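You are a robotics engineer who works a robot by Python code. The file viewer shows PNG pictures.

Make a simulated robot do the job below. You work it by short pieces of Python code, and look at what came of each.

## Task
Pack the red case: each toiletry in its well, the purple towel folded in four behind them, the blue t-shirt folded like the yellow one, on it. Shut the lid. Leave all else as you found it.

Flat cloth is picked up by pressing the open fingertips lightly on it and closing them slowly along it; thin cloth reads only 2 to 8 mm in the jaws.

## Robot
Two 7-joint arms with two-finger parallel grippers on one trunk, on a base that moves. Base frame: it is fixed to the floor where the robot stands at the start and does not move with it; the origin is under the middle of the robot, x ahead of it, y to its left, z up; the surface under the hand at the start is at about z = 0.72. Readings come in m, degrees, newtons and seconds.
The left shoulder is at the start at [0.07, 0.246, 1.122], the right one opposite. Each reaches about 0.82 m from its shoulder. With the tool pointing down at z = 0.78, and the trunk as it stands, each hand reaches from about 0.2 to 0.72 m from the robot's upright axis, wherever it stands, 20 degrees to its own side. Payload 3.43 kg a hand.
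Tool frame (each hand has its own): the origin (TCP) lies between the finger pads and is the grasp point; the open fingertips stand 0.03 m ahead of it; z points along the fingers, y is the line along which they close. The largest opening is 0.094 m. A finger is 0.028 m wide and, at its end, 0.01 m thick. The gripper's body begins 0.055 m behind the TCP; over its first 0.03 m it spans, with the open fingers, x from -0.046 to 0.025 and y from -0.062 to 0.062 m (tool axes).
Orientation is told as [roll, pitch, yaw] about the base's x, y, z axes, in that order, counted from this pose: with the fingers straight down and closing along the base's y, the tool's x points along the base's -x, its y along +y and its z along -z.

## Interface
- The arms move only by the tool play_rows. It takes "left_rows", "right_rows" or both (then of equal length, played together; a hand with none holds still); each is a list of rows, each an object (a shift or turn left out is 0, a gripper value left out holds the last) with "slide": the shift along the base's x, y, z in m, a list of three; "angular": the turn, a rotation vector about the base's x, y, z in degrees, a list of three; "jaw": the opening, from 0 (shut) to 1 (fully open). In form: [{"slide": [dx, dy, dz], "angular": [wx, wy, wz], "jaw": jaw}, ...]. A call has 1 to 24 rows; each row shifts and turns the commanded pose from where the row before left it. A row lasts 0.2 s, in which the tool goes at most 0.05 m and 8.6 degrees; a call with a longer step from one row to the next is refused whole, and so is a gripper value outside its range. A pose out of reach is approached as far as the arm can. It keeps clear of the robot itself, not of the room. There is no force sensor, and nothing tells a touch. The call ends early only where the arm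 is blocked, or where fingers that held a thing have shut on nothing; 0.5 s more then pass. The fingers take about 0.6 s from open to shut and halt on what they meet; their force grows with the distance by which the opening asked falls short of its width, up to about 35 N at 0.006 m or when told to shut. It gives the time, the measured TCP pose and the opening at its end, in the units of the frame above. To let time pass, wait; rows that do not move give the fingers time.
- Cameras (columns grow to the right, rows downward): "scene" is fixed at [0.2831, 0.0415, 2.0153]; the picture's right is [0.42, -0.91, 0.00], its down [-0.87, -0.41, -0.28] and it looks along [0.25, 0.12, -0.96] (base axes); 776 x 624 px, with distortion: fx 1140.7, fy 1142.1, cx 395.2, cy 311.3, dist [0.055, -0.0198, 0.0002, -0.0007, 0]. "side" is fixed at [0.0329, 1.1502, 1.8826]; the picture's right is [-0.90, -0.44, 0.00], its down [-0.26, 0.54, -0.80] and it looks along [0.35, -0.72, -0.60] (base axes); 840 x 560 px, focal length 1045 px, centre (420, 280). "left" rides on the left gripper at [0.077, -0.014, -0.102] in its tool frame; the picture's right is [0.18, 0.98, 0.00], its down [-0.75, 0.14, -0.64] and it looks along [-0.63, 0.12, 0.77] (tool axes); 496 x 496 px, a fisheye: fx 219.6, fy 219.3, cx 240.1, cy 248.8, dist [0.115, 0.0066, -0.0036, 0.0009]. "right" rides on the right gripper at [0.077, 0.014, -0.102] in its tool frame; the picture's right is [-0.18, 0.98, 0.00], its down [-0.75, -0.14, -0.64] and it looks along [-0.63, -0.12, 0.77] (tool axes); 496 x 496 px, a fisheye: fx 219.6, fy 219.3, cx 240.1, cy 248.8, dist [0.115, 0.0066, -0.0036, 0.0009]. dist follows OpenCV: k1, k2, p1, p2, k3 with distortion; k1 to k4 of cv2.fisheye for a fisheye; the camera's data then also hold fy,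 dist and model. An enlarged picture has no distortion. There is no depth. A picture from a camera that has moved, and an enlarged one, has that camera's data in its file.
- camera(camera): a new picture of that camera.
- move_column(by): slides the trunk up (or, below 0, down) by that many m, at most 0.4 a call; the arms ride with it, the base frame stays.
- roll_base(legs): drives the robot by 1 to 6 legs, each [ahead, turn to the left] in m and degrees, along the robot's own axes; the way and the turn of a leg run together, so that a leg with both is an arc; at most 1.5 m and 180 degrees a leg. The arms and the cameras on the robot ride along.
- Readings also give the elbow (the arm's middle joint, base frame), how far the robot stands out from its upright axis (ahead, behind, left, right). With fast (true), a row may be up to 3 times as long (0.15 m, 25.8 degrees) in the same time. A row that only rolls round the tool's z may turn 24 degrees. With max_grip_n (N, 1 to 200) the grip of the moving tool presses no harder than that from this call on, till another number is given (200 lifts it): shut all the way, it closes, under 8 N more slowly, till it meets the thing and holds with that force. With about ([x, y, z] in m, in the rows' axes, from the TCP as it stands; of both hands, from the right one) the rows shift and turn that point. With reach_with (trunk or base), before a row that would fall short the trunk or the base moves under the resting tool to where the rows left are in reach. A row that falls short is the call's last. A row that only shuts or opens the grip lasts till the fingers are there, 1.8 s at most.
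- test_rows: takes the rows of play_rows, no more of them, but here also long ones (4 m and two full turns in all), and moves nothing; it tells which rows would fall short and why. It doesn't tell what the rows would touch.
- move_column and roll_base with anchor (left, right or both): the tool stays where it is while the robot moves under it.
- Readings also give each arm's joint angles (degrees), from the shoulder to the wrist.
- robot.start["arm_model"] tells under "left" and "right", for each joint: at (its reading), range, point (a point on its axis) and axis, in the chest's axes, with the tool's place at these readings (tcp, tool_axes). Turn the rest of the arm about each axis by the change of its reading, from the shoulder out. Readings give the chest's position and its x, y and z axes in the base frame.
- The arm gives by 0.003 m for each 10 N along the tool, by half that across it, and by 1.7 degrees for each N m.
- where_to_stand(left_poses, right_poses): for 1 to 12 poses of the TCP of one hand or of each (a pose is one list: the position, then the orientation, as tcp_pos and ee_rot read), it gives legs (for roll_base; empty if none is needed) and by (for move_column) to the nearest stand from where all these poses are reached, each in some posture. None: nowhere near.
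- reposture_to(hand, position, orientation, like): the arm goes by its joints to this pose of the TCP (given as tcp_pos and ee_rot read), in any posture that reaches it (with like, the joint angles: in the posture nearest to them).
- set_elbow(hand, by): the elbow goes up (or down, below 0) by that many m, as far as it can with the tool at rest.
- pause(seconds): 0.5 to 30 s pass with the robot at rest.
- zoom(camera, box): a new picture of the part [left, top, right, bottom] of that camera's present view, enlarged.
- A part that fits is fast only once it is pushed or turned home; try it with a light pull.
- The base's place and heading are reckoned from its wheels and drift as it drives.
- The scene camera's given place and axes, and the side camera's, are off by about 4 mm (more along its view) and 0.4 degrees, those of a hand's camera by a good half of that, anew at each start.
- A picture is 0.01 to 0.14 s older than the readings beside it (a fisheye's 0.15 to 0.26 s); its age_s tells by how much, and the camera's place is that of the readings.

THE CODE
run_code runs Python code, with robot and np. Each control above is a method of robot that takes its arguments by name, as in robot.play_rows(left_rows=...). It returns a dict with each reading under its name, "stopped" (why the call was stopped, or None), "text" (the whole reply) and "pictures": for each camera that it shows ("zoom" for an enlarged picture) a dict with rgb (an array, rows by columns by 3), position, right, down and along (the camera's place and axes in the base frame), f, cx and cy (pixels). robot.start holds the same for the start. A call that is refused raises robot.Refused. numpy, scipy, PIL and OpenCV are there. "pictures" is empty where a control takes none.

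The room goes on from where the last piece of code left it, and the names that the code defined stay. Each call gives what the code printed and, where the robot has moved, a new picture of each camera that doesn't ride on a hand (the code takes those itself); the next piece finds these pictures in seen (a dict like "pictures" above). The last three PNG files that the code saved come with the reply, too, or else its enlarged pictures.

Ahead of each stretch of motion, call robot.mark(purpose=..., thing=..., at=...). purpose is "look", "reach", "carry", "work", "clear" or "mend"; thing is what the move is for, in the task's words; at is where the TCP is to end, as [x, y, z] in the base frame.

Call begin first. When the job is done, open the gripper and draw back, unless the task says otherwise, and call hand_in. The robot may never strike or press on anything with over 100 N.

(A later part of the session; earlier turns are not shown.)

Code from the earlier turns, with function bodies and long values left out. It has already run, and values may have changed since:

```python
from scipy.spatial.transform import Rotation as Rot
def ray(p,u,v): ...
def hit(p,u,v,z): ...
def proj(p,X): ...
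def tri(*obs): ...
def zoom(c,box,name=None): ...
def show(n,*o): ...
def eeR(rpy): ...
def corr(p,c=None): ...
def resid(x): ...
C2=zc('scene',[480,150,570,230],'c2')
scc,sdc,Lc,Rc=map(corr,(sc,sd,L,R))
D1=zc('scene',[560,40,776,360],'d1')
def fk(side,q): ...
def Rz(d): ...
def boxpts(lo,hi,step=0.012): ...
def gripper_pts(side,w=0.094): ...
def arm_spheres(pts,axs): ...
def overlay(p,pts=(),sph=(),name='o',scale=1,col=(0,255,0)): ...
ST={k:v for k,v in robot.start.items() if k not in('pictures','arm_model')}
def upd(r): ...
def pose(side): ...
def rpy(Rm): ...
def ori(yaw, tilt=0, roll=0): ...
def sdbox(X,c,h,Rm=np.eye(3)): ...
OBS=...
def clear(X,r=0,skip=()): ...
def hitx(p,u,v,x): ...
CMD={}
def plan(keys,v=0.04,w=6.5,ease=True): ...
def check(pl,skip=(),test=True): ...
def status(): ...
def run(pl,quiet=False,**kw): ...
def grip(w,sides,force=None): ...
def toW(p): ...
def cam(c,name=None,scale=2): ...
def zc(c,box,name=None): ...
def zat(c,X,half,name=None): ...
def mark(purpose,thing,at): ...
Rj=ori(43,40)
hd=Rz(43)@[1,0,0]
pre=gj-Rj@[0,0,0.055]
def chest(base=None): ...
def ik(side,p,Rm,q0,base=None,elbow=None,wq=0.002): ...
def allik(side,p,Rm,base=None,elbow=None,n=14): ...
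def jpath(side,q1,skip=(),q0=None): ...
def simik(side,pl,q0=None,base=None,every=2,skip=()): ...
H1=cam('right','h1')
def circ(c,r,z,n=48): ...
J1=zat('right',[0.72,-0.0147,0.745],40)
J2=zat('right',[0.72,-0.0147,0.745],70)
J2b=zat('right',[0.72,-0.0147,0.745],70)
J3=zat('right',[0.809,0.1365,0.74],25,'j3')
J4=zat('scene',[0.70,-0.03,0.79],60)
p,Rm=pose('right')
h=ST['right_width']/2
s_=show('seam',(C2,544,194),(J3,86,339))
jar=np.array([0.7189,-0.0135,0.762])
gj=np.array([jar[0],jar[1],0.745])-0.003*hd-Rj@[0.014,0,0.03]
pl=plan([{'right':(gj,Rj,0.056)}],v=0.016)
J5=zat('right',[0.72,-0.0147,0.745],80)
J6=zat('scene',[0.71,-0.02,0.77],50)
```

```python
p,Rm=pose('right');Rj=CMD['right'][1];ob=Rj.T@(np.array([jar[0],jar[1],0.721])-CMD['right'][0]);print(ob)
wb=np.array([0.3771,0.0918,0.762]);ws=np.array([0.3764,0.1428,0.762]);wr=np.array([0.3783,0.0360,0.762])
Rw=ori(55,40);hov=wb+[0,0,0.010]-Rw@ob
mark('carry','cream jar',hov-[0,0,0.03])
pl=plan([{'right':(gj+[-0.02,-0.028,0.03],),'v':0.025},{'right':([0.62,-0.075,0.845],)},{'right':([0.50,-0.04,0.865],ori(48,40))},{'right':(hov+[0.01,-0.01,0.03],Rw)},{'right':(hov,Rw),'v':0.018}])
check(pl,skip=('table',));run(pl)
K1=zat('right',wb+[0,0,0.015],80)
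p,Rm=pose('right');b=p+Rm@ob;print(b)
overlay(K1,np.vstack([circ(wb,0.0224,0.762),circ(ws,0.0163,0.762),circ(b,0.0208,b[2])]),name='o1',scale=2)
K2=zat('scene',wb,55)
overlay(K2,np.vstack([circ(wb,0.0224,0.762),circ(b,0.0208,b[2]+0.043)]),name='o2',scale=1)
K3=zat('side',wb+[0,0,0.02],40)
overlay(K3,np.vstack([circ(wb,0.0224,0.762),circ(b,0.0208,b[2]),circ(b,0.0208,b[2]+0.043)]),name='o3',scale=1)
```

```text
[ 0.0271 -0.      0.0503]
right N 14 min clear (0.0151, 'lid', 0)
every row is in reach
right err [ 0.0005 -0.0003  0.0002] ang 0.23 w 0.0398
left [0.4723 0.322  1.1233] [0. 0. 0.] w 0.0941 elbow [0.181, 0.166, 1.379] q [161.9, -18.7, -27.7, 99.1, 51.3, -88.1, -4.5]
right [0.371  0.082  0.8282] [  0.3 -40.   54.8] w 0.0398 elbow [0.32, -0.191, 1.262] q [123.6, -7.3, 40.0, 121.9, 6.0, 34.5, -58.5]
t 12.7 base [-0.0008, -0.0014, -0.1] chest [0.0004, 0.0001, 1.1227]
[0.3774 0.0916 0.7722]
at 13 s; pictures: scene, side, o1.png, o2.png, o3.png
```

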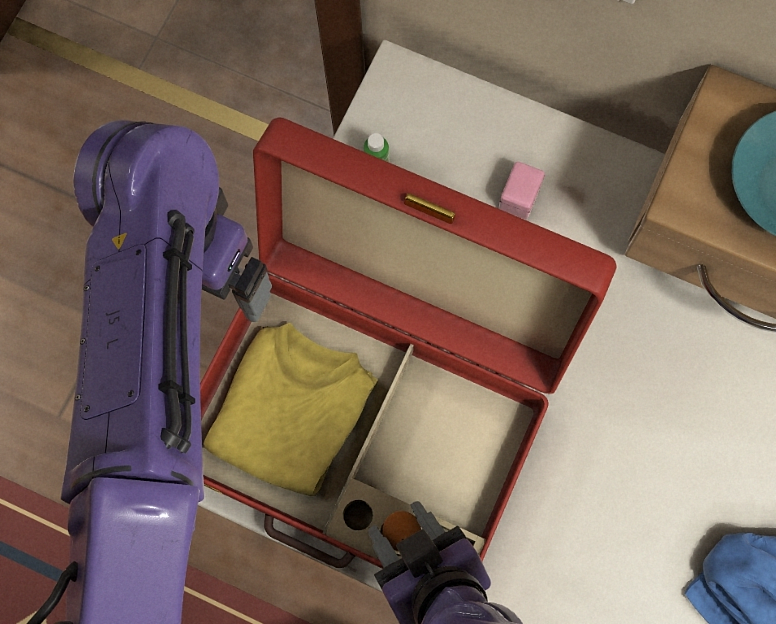

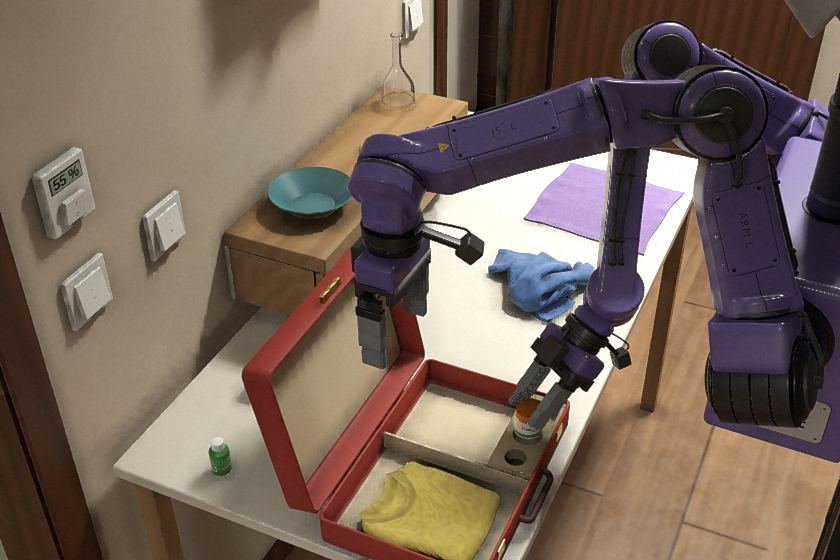

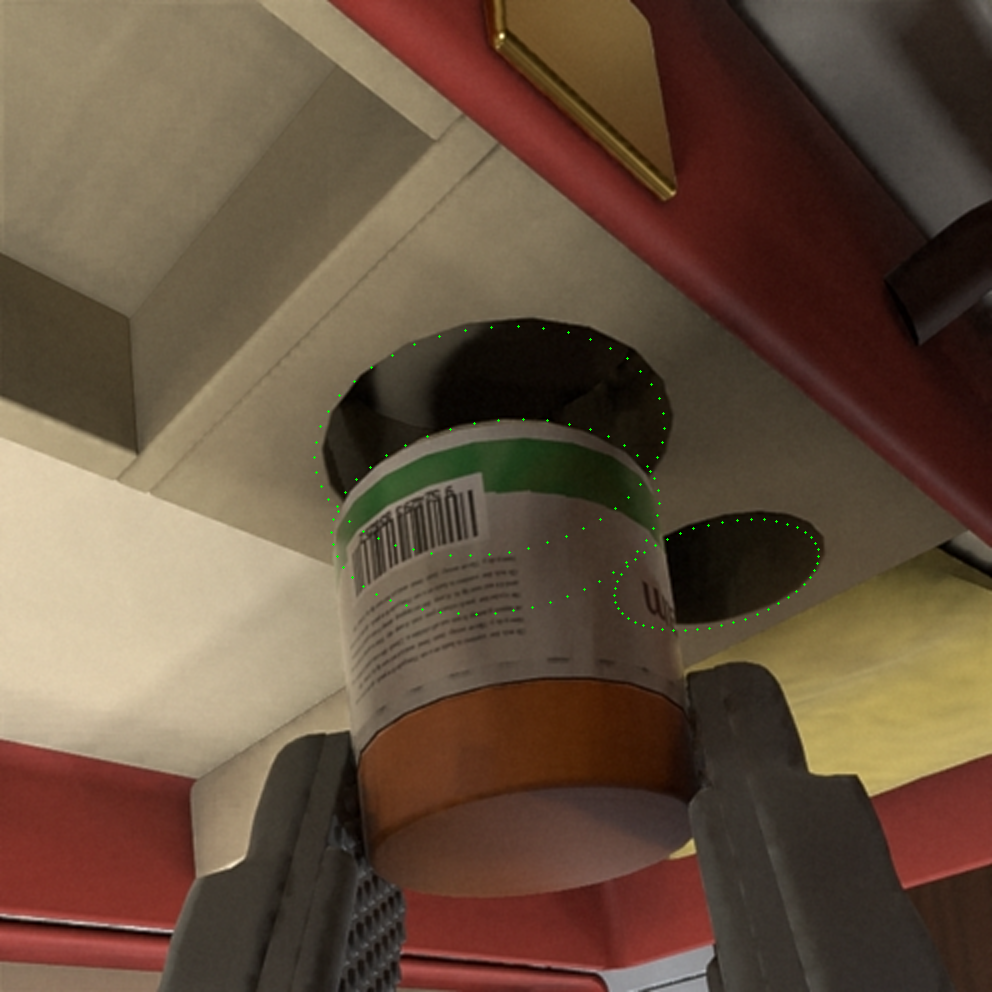

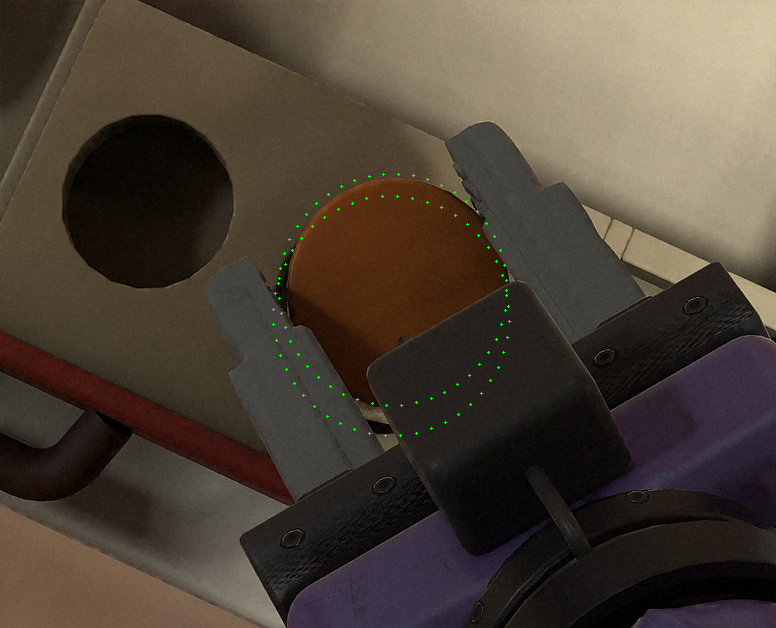

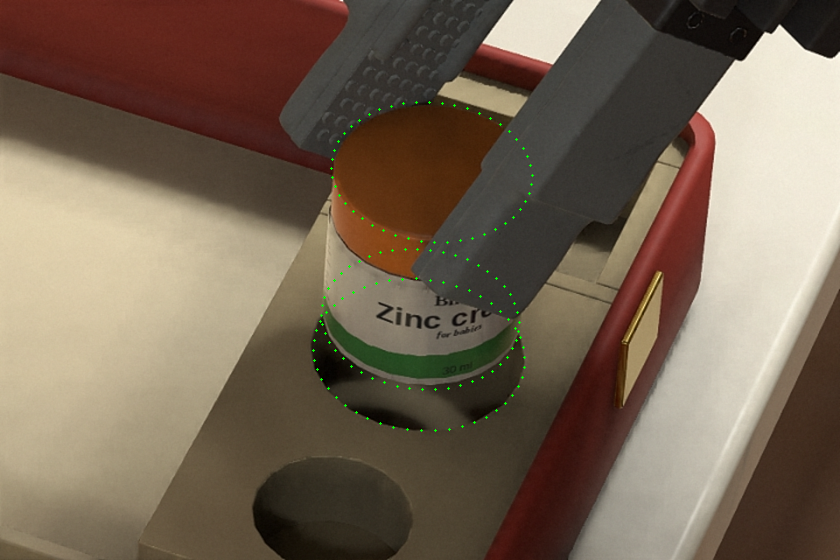

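```python
t_=hit(K1,137/2,452/2,0.762);print(t_,[(z,proj(K1,[t_[0],t_[1],z])*2) for z in (0.744,0.742,0.74)])
dn=hov+[-0.0006,0.0003,-0.0298]
mark('carry','cream jar',dn)
run(plan([{'right':(hov+[-0.0006,0.0003,-0.008],),'n':2},{'right':(dn,),'n':3}]))
K1=zat('right',wb+[0,0,0.01],80,'k1')
K3=zat('side',wb+[0,0,0.01],40,'k3')
```

```text
[0.4028 0.0567 0.762 ] [(0.744, array([[128.4126, 322.3641]])), (0.742, array([[127.4843, 308.3242]])), (0.74, array([[126.5606, 294.3546]]))]
right err [0.0007 0.0005 0.0027] ang 0.39 w 0.0398
left [0.4716 0.3218 1.1237] [ 0.  -0.1  0. ] w 0.0941 elbow [0.182, 0.167, 1.38] q [161.9, -18.7, -27.7, 99.1, 51.3, -88.1, -4.6]
right [0.3706 0.0831 0.8009] [  0.3 -40.3  54.9] w 0.0398 elbow [0.331, -0.185, 1.236] q [118.1, -8.6, 38.1, 119.0, 1.7, 37.3, -58.4]
t 14.1 base [-0.0008, -0.0014, -0.1] chest [-0.0004, -0.0, 1.1229]
at 14 s; pictures: scene, side, k1.png, k3.png
```

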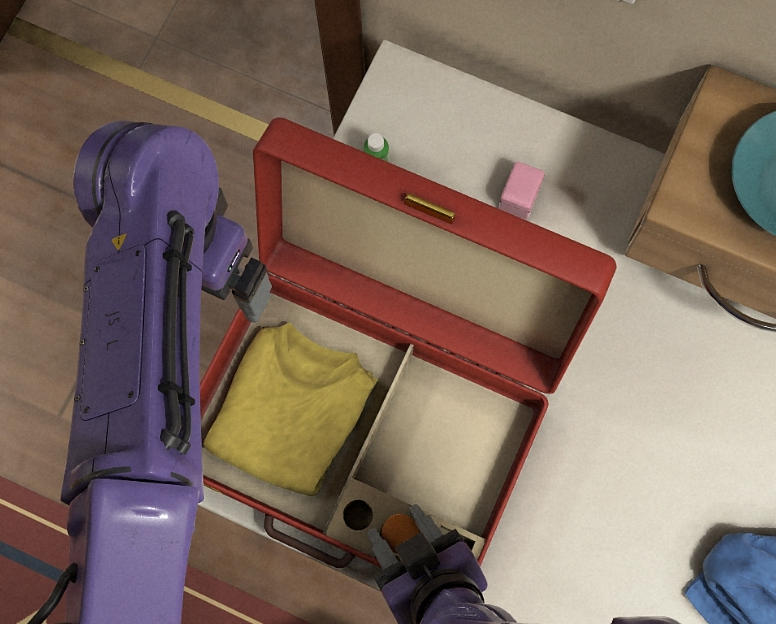

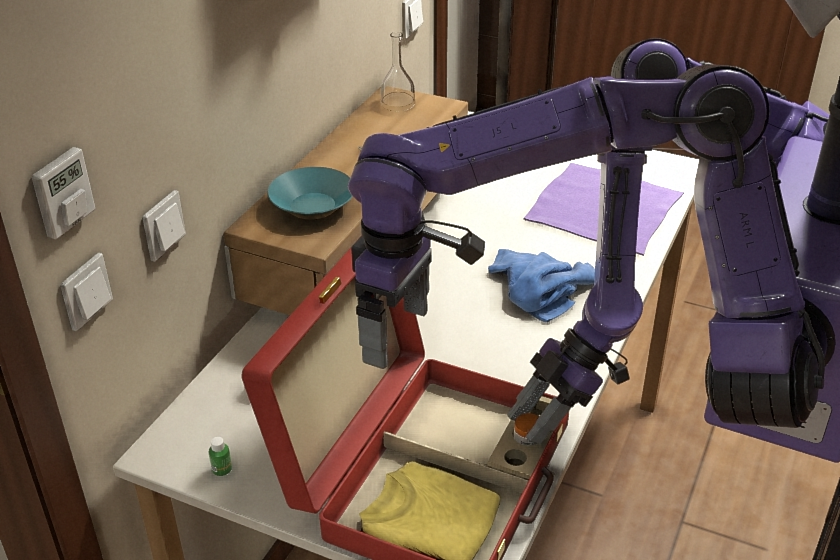

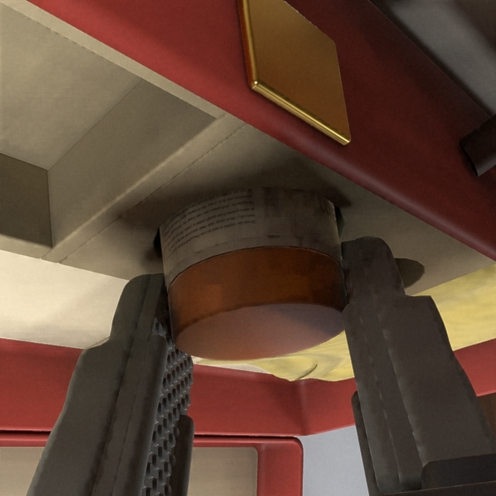

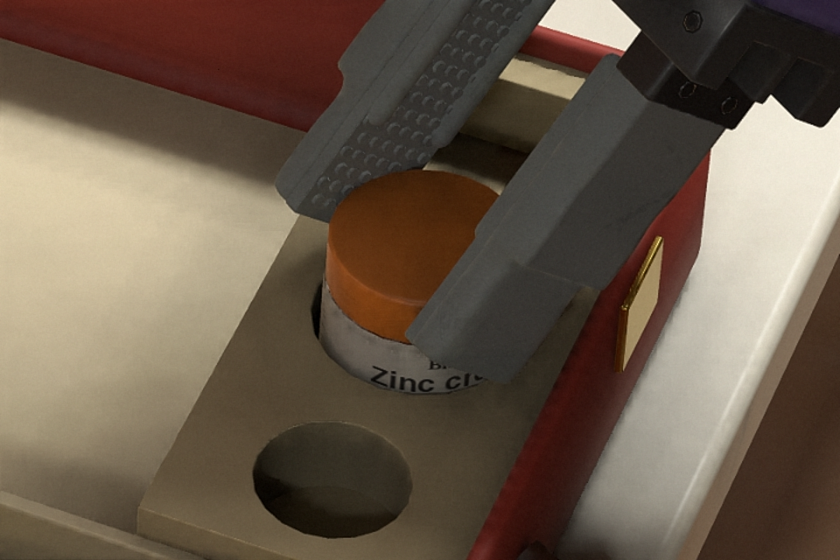

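```python
mark('clear','cream jar',dn+[0,0,0.05])
grip(0.048,['right'])
for dx in (0,0.03,0.06,0.1):
    print(dx,robot.where_to_stand(left_poses=[[0.86+dx,0.25,0.78,0,0,0]],right_poses=[[0.86+dx,-0.25,0.78,0,0,0]])['text'].replace('\n',' '))
for base in [(0.30,0.03,12,1.22),(0.30,0.02,8,1.22),(0.30,0.02,8,1.25),(0.32,0.02,8,1.24),(0.32,0.015,5,1.22),(0.28,0.02,10,1.2)]:
    o=[]
    for s,p,Rm,q0,el in [('right',[0.809,0.1365,0.778],ori(3),[87,-6,40,60,-47,-55,79.],[0.6,-0.1,1.5]),('left',[0.7764,0.314,0.778],ori(-45),[102,1,12,77,-19,-32,-23.],[0.6,0.3,1.5])]:
        q,e,el,sp=ik(s,p,Rm,np.array(q0),base,el);o.append((np.round(q).tolist(),round(e,4),clear(sp[:,:3],sp[:,3])))
    print(base,o)
print(robot.where_to_stand.__doc__)
```

```text
grip None [0.0478]
0 legs: [[0.3, 0.0]] by: -0.1
0.03 legs: [[0.3, 0.0]] by: -0.1
0.06 legs: [[0.3, 0.0]] by: -0.1
0.1 legs: [[0.3, 0.0]] by: -0.1
(0.3, 0.03, 12, 1.22) [([96.0, -22.0, 13.0, 60.0, -6.0, -43.0, 57.0], np.float64(0.0), (0.0563, 'lid')), ([103.0, -8.0, 2.0, 77.0, 8.0, -30.0, -42.0], np.float64(0.0), (0.0284, 'lid'))]
(0.3, 0.02, 8, 1.22) [([89.0, -23.0, 20.0, 49.0, -16.0, -52.0, 64.0], np.float64(0.0), (0.0488, 'lid')), ([105.0, -2.0, 1.0, 82.0, 6.0, -26.0, -43.0], np.float64(0.0), (0.032, 'lid'))]
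(0.3, 0.02, 8, 1.25) [([81.0, -23.0, 20.0, 41.0, -20.0, -54.0, 64.0], np.float64(0.0), (0.0456, 'lid')), ([99.0, -2.0, 1.0, 77.0, 6.0, -26.0, -43.0], np.float64(0.0), (0.0327, 'lid'))]
(0.32, 0.02, 8, 1.24) [([87.0, -22.0, 22.0, 52.0, -23.0, -49.0, 68.0], np.float64(0.0), (0.0577, 'lid')), ([103.0, -2.0, 1.0, 84.0, 4.0, -22.0, -44.0], np.float64(0.0), (0.0368, 'lid'))]
(0.32, 0.015, 5, 1.22) [([87.0, -23.0, 29.0, 49.0, -29.0, -55.0, 71.0], np.float64(0.0), (0.0513, 'lid')), ([108.0, 2.0, 0.0, 91.0, 2.0, -20.0, -44.0], np.float64(0.0), (0.0387, 'lid'))]
(0.28, 0.02, 10, 1.2) [([93.0, -23.0, 15.0, 50.0, -6.0, -52.0, 59.0], np.float64(0.0), (0.0432, 'lid')), ([105.0, -5.0, 2.0, 77.0, 8.0, -33.0, -41.0], np.float64(0.0), (0.0251, 'lid'))]
None
at 15 s; pictures: scene, side
```

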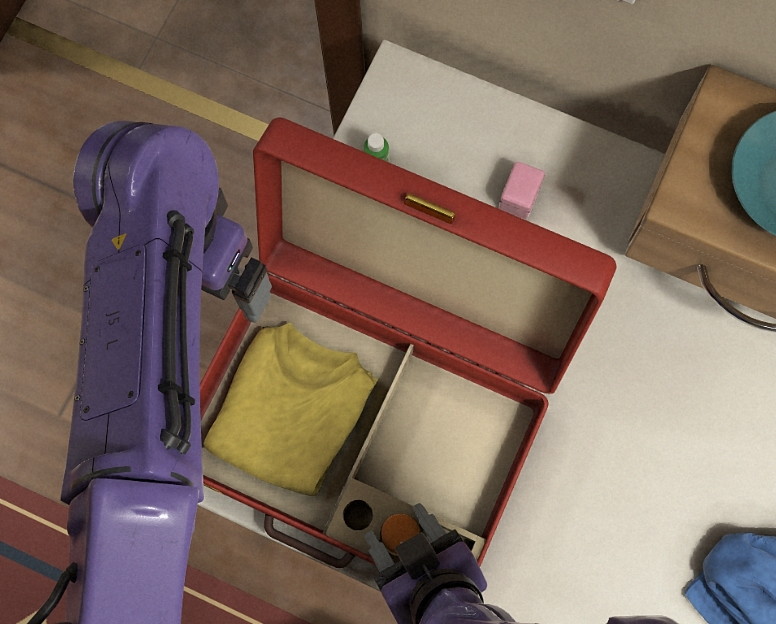

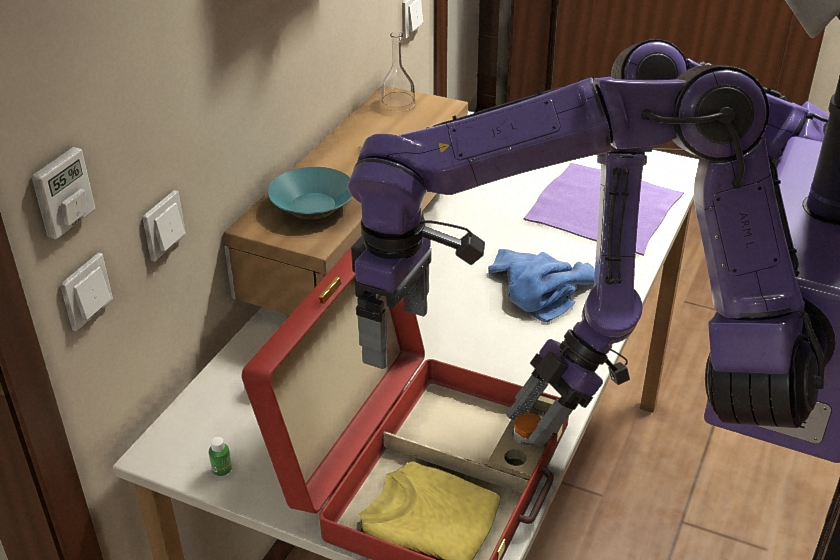

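```python
BS=(0.30,0.022,8.5,1.222)
def rel(p,Rm,dz=0.1): return Rz(-BS[2])@(np.array(p)-[BS[0],BS[1],dz]),Rz(-BS[2])@Rm
pr,Rr2=rel([0.80,0.125,1.085],ori(3));plf,Rl2=rel([0.775,0.32,1.085],ori(-45));print(pr,plf)
up=dn+[0,0,0.045]
qa,e,el,sp=ik('right',up,Rw,np.array(ST['right_joint angles']),wq=0.05)
q1,e,el,sp=ik('right',pr,Rr2,np.array([130,0,30,95,-20,-70,70.]),elbow=[0.28,-0.25,1.33]);print(np.round(qa),np.round(q1),e,el)
for m in jpath('right',q1,q0=qa)[::2]: print(m)
pl=plan([{'right':(up,),'v':0.025},{'right':([0.42,0.04,0.90],ori(35,20),0.056)},{'right':(pr,Rr2,0.056),'left':(plf,Rl2,0.05)}]);check(pl,skip=('case',))
simik('right',pl);
```

```text
[0.5097 0.028  0.985 ] [0.5138 0.2245 0.985 ]
[127.  -7.  41. 123.   8.  33. -58.] [131.  -3.  46.  79. -13. -77.  79.] 7.811818431756009e-07 [ 0.3021 -0.2075  1.2939]
(np.float64(0.0), array([0.37 , 0.083, 0.843]), (0.0412, 'case'), (0.1374, 'case'))
(np.float64(0.1), array([0.377, 0.104, 0.853]), (0.0426, 'case'), (0.1468, 'case'))
(np.float64(0.2), array([0.383, 0.118, 0.864]), (0.0467, 'case'), (0.1588, 'case'))
(np.float64(0.3), array([0.391, 0.126, 0.875]), (0.0531, 'case'), (0.1723, 'case'))
(np.float64(0.4), array([0.401, 0.128, 0.886]), (0.0619, 'case'), (0.1817, 'lid'))
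(np.float64(0.5), array([0.413, 0.124, 0.898]), (0.0734, 'case'), (0.1637, 'lid'))
(np.float64(0.6), array([0.428, 0.114, 0.911]), (0.088, 'case'), (0.1484, 'lid'))
(np.float64(0.7), array([0.445, 0.099, 0.925]), (0.1061, 'case'), (0.1379, 'lid'))
(np.float64(0.8), array([0.465, 0.079, 0.942]), (0.1042, 'lid'), (0.1264, 'lid'))
(np.float64(0.9), array([0.487, 0.055, 0.961]), (0.0912, 'lid'), (0.1186, 'lid'))
(np.float64(1.0), array([0.51 , 0.028, 0.985]), (0.0769, 'lid'), (0.118, 'lid'))
left N 17 min clear (0.0648, 'lid', 17)
right N 17 min clear (0.0462, 'table', 0)
every row is in reach
0 [0.37  0.083 0.798] [118.  -9.  38. 119.   2.  37. -58.] 0.0 [ 0.33 -0.18  1.23] (0.0927, 'case')
2 [0.37  0.083 0.841] [127.  -7.  41. 123.   8.  33. -58.] 0.0 [ 0.31 -0.19  1.27] (0.1352, 'case')
4 [0.381 0.071 0.868] [137. -10.  41. 123.  23.  23. -56.] 0.0 [ 0.28 -0.18  1.31] (0.1683, 'case')
6 [0.406 0.048 0.888] [154. -23.  36. 118.  18.  -3. -16.] 0.0 [ 0.21 -0.12  1.34] (0.2006, 'case')
8 [0.427 0.038 0.908] [155. -23.  33. 112.   9. -19.   9.] 0.0 [ 0.2  -0.12  1.35] (0.1966, 'lid')
10 [0.451 0.034 0.93 ] [154. -23.  31. 104.  13. -33.  21.] 0.0 [ 0.21 -0.12  1.35] (0.1706, 'lid')
12 [0.475 0.031 0.953] [151. -23.  27.  95.  17. -48.  34.] 0.0 [ 0.22 -0.12  1.34] (0.145, 'lid')
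14 [0.496 0.029 0.972] [147. -23.  25.  86.  21. -61.  46.] 0.0 [ 0.23 -0.12  1.33] (0.1272, 'lid')
16 [0.508 0.028 0.983] [144. -23.  23.  80.  23. -69.  53.] 0.0 [ 0.24 -0.12  1.32] (0.119, 'lid')
17 [0.51  0.028 0.985] [144. -23.  23.  79.  24. -70.  54.] 0.0 [ 0.25 -0.12  1.32] (0.118, 'lid')
at 15 s; pictures: scene, side
```

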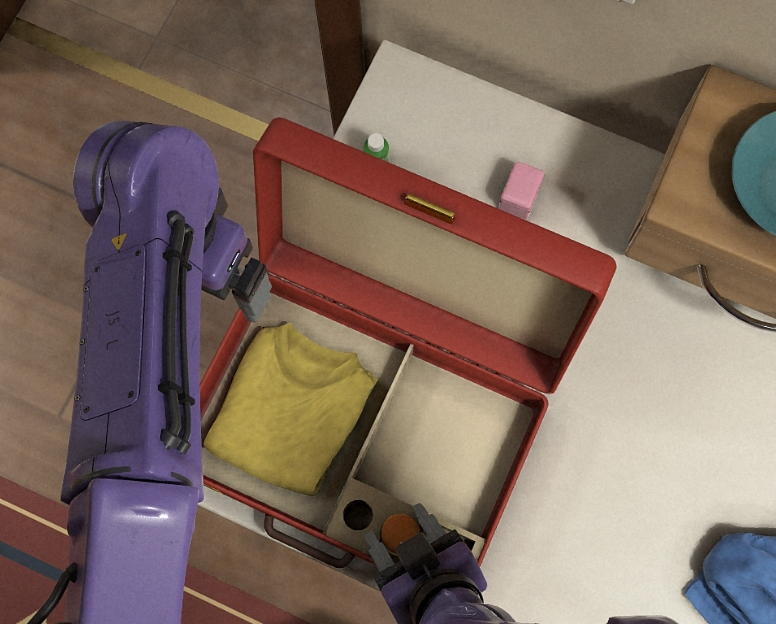

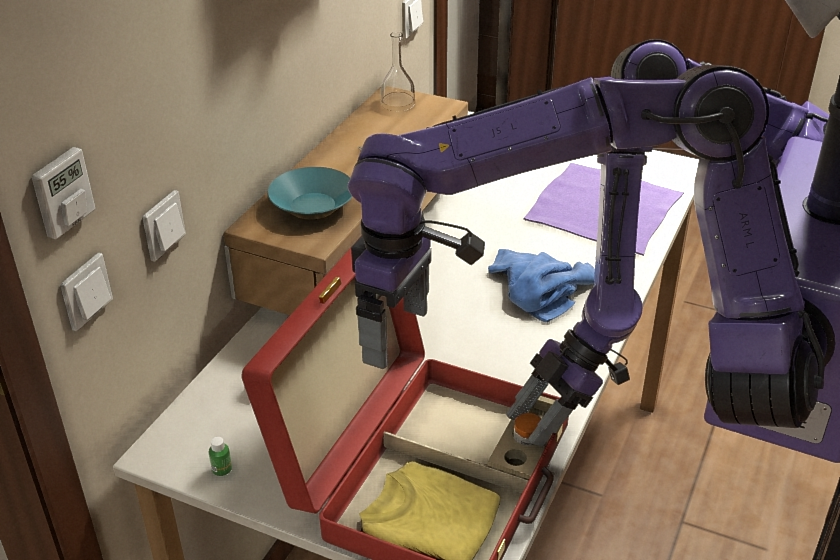

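```python
def fkw(side,q):
    c,Rc_=chest();t,R_,_,_=fk(side,q);return Rc_@t+c,Rc_@R_
p0l,R0l=pose('left')
def lerp(pa,Ra,pb,Rb,s): return pa+(pb-pa)*s,Rot.from_rotvec(Rot.from_matrix(Rb@Ra.T).as_rotvec()*s).as_matrix()@Ra
keys=[{'right':(up,),'v':0.025}]
for s in (0.3,0.65): keys.append({'right':(*fkw('right',qa+(q1-qa)*s),0.056),'left':(*lerp(p0l,R0l,plf,Rl2,s),0.094-0.044*s)})
keys.append({'right':(pr,Rr2,0.056),'left':(plf,Rl2,0.05)})
pl=plan(keys);check(pl,skip=('case',))
mark('reach','green bottle and soap box',[0.809,0.1365,0.778])
if run(pl):
    r=upd(robot.move_column(by=0.1));print(r['stopped']);CMD.clear();status()
    H3=cam('right','h3');H4=cam('left','h4')
```

```text
left N 16 min clear (0.0648, 'lid', 16)
right N 16 min clear (0.0462, 'table', 0)
every row is in reach
left err [0.0006 0.0002 0.0002] ang 0.17 w 0.0498
right err [0.0003 0.0002 0.0005] ang 0.0 w 0.0547
left [0.5144 0.2247 0.9852] [ -0.1   0.1 -53.6] w 0.0498 elbow [0.234, 0.192, 1.356] q [151.0, -11.3, -4.7, 99.8, 31.8, -61.6, -45.1]
right [0.51   0.0282 0.9855] [ 0.   0.  -5.5] w 0.0547 elbow [0.272, -0.163, 1.315] q [138.8, -13.4, 32.7, 78.6, 5.8, -71.3, 65.4]
t 19.4 base [-0.0008, -0.0014, -0.1] chest [0.0002, 0.0002, 1.1219]
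None
left [0.5139 0.2244 1.0842] [ -0.1   0.2 -53.6] w 0.0498 elbow [0.234, 0.19, 1.456] q [151.0, -11.7, -4.9, 100.0, 32.4, -61.5, -45.5]
right [0.5103 0.0278 1.0847] [ 0.   0.  -5.4] w 0.0547 elbow [0.272, -0.164, 1.4139] q [138.7, -13.3, 32.9, 78.7, 5.5, -71.2, 65.5]
t 21.4 base [-0.0008, -0.0014, -0.1] chest [0.0003, 0.0001, 1.2218]
at 21 s; pictures: scene, side, h3.png, h4.png
```

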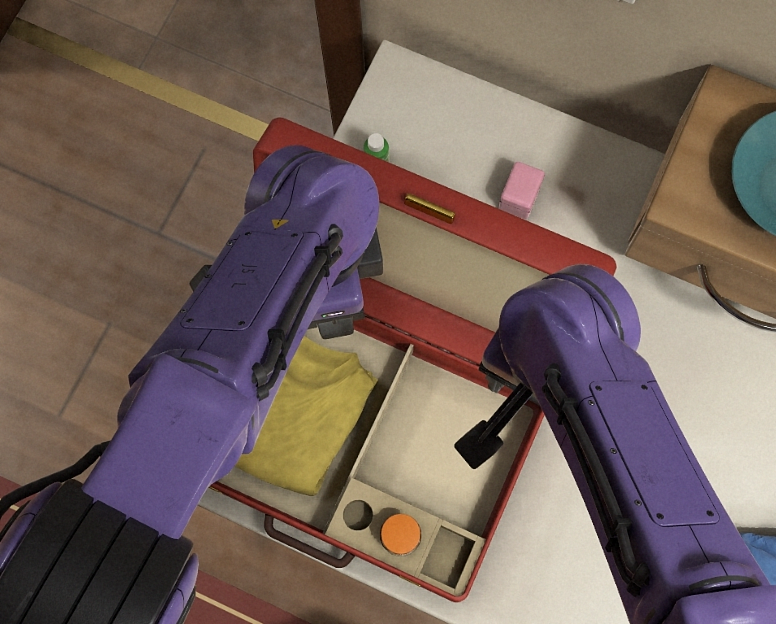

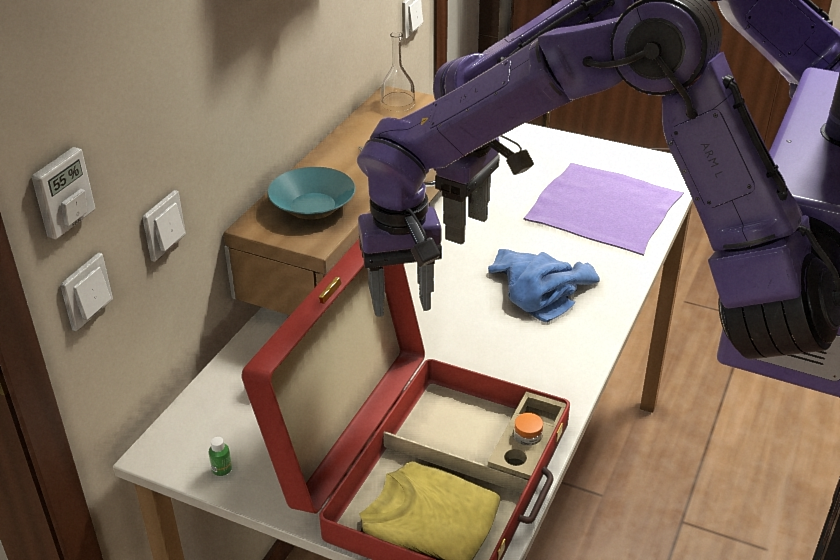

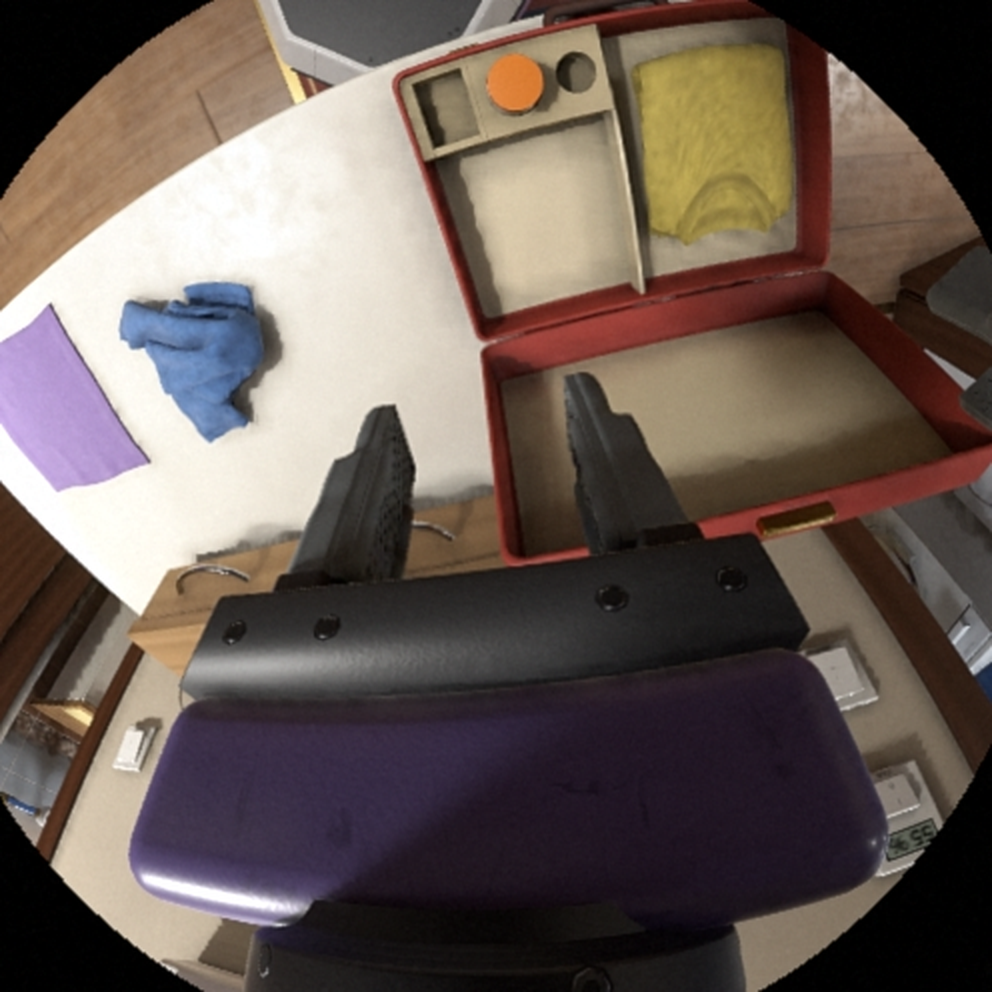

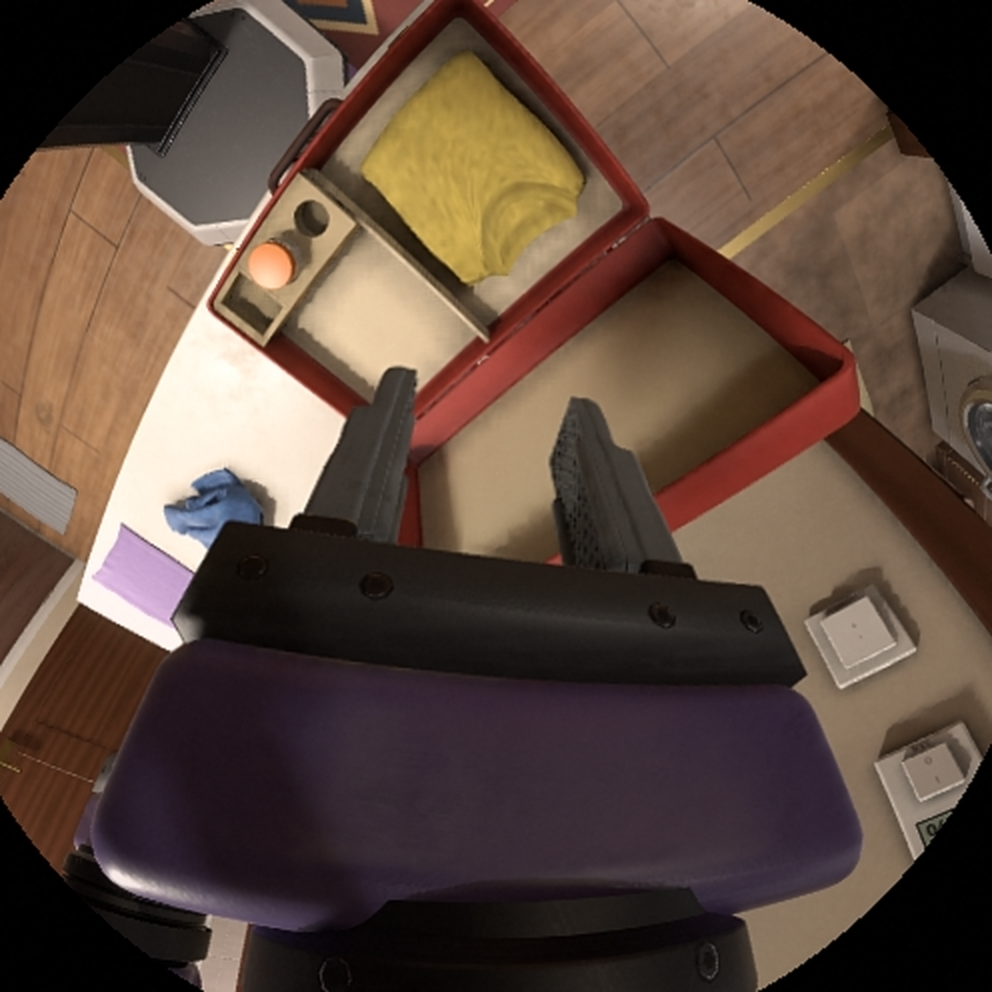

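```python
for z in (0.2,0.25,0.3):
    print(z,[np.round(hit(H4,u/2,v/2,z)[:2],3).tolist() for u,v in [(226,48),(160,155),(127,160),(205,245),(345,55),(255,3)]])
for uv in [(100,145),(50,147),(215,40),(150,25)]:
    o,d=ray(H4,uv[0]/2,uv[1]/2)
    print(uv,[np.round(o+d*(y-o[1])/d[1],3).tolist() for y in (-0.1,0.1)])
print('switch',tri((H4,857/2,630/2),(H3,838/2,675/2),(sdc,90,293)))
print('thermo',tri((H4,935/2,770/2),(H3,893/2,790/2),(sdc,73,207)))
```

```text
0.2 [[-0.082, 0.115], [-0.084, -0.143], [-0.149, -0.2], [0.109, -0.239], [0.115, 0.251], [-0.088, 0.215]]
0.25 [[-0.055, 0.123], [-0.056, -0.121], [-0.118, -0.176], [0.126, -0.213], [0.132, 0.252], [-0.06, 0.218]]
0.3 [[-0.028, 0.131], [-0.029, -0.1], [-0.087, -0.152], [0.144, -0.187], [0.15, 0.253], [-0.033, 0.221]]
(100, 145) [[-0.067, -0.1, 0.43], [0.214, 0.1, 0.834]]
(50, 147) [[-0.071, -0.1, 0.54], [0.212, 0.1, 0.885]]
(215, 40) [[-0.873, -0.1, -1.116], [-0.161, 0.1, 0.115]]
(150, 25) [[-0.769, -0.1, -0.514], [-0.112, 0.1, 0.395]]
switch (array([0.9474, 0.3227, 1.0008]), [0.0039, 0.0029, 0.0013])
thermo (array([0.9425, 0.3216, 1.1415]), [0.0011, 0.0025, 0.0021])
at 21 s; pictures: none, as the robot has not moved
```

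```python
mark('reach','green bottle and soap box',[0.809,0.1365,0.778])
r=upd(robot.roll_base(legs=[[0.301,8.5]]));print(r['stopped']);CMD.clear();status()
H3=cam('right','h3');H4=cam('left','h4')
```

```text
None
left [0.7762 0.3211 1.084 ] [ -0.1   0.2 -44.8] w 0.0498 elbow [0.503, 0.244, 1.456] q [151.0, -11.7, -4.9, 100.0, 32.4, -61.5, -45.5]
right [0.8025 0.1263 1.0844] [0.  0.1 3.3] w 0.0547 elbow [0.595, -0.1, 1.414] q [138.7, -13.2, 32.9, 78.7, 5.5, -71.3, 65.5]
t 23.9 base [0.3042, 0.0206, 8.7] chest [0.3029, 0.0212, 1.2218]
at 24 s; pictures: scene, side, h3.png, h4.png
```

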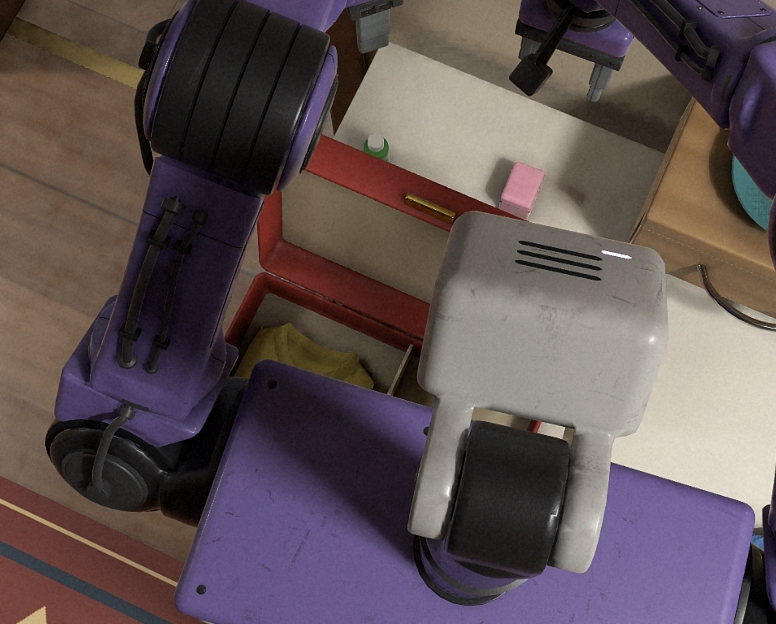

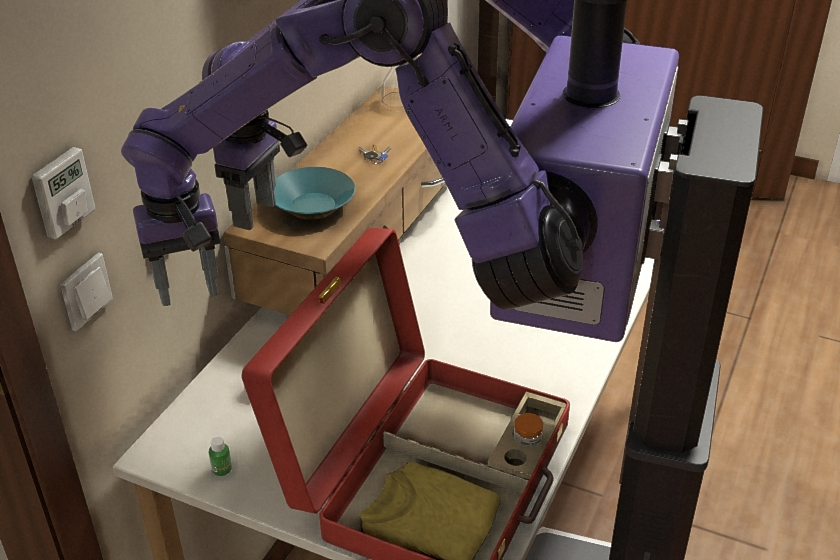

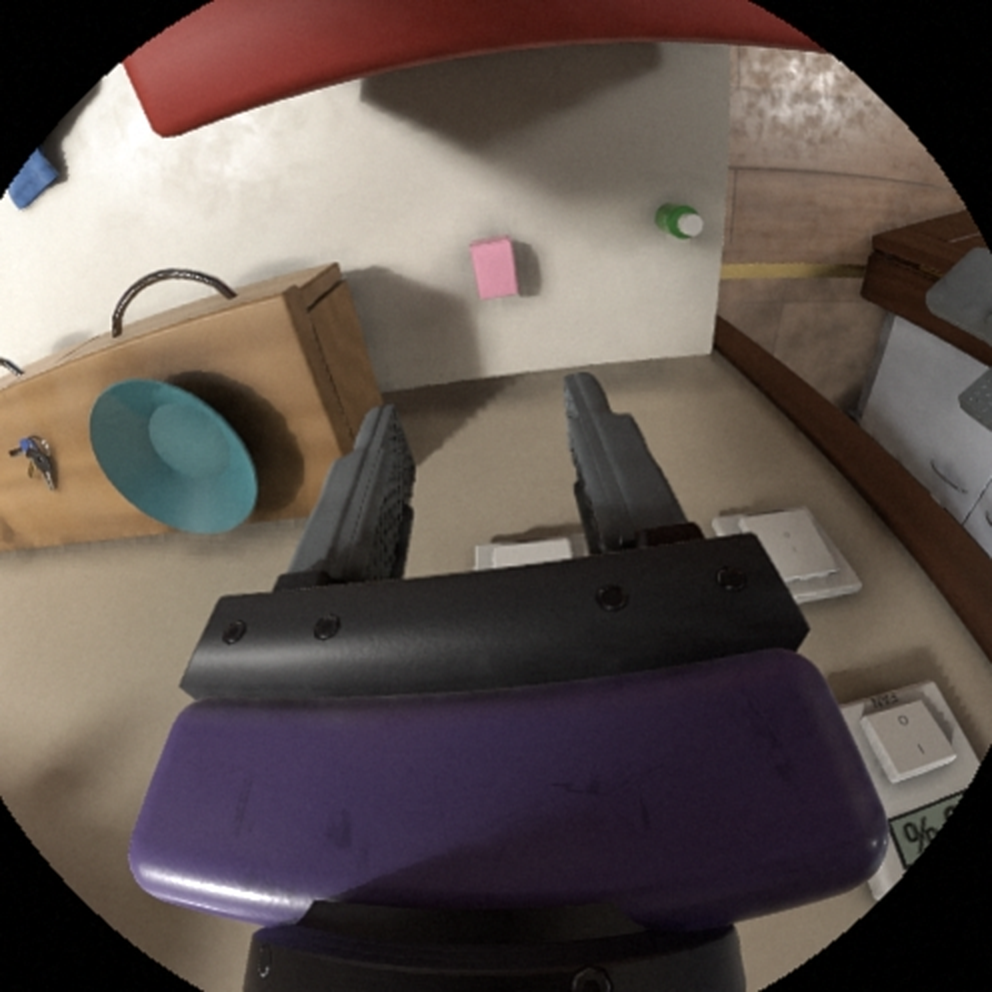

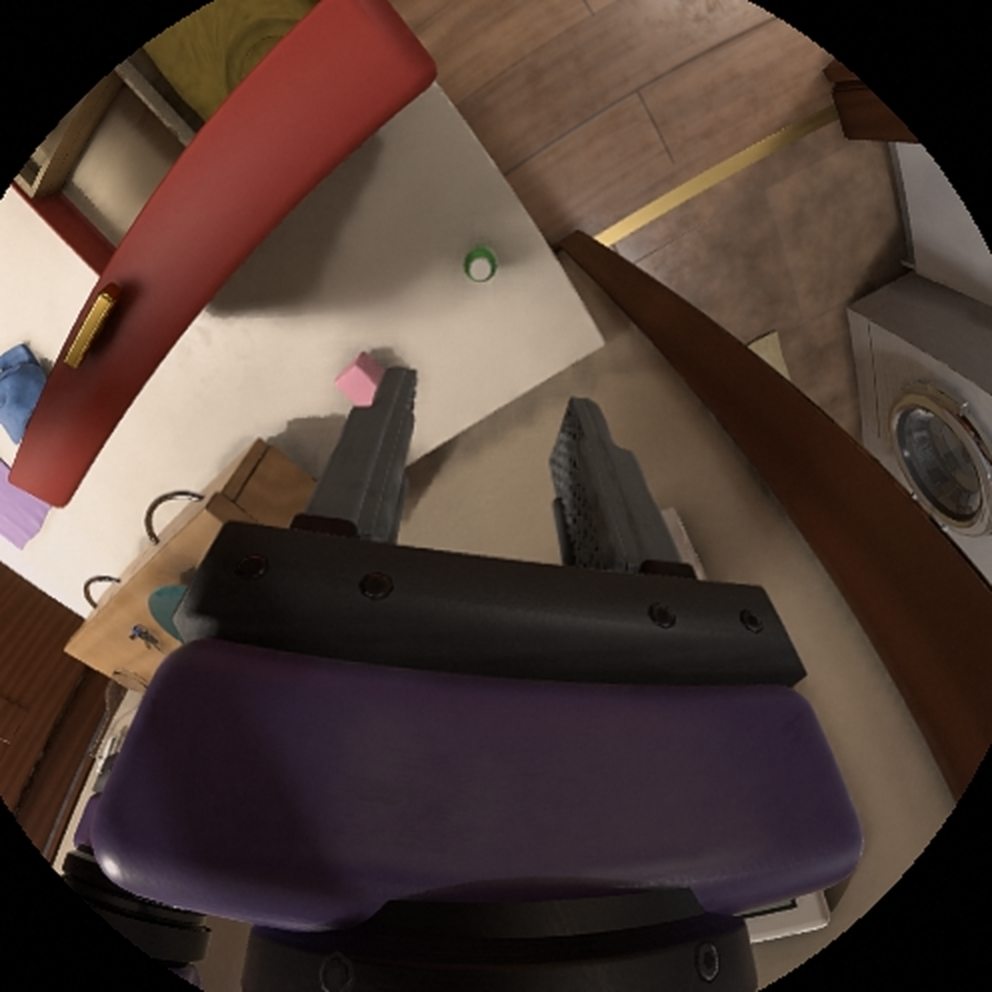

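```python
bot=np.array([0.7764,0.314,0.7784]);bx=np.array([0.8083,0.1362,0.762]);bxyaw=3.2
def rect(c,hx,hy,yaw,z,n=8):
    s=np.linspace(-1,1,n);X=np.vstack([np.c_[s*hx,hy+0*s],np.c_[s*hx,-hy+0*s],np.c_[hx+0*s,s*hy],np.c_[-hx+0*s,s*hy]])
    return np.c_[X@Rz(yaw)[:2,:2].T+np.array(c[:2]),z+0*X[:,0]]
M1=zat('right',bx,30);overlay(M1,rect(bx,0.026,0.019,bxyaw,0.762),name='o1',scale=2)
M2=zat('left',bot,25);overlay(M2,np.vstack([circ(bot,0.0097,0.7784),circ(bot,0.015,0.72)]),name='o2',scale=2)
pl=plan([{'right':([bx[0],bx[1],1.0],ori(bxyaw)),'left':([bot[0],bot[1],1.0],ori(-45))},{'right':([bx[0],bx[1],0.83],),'left':([bot[0],bot[1],0.835],)}]);check(pl)
check(plan([{'right':([bx[0],bx[1],1.0],ori(bxyaw)),'left':([bot[0],bot[1],1.0],ori(-45))},{'right':([bx[0],bx[1],0.778],),'left':([bot[0],bot[1],0.778],)}]))
```

```text
left N 7 min clear (0.0049, 'lid', 5)
right N 7 min clear (0.0273, 'lid', 5)
every row is in reach
left N 9 min clear (0.0051, 'lid', 5)
right N 9 min clear (0.0271, 'lid', 5)
every row is in reach
at 24 s; pictures: scene, side, o1.png, o2.png
```

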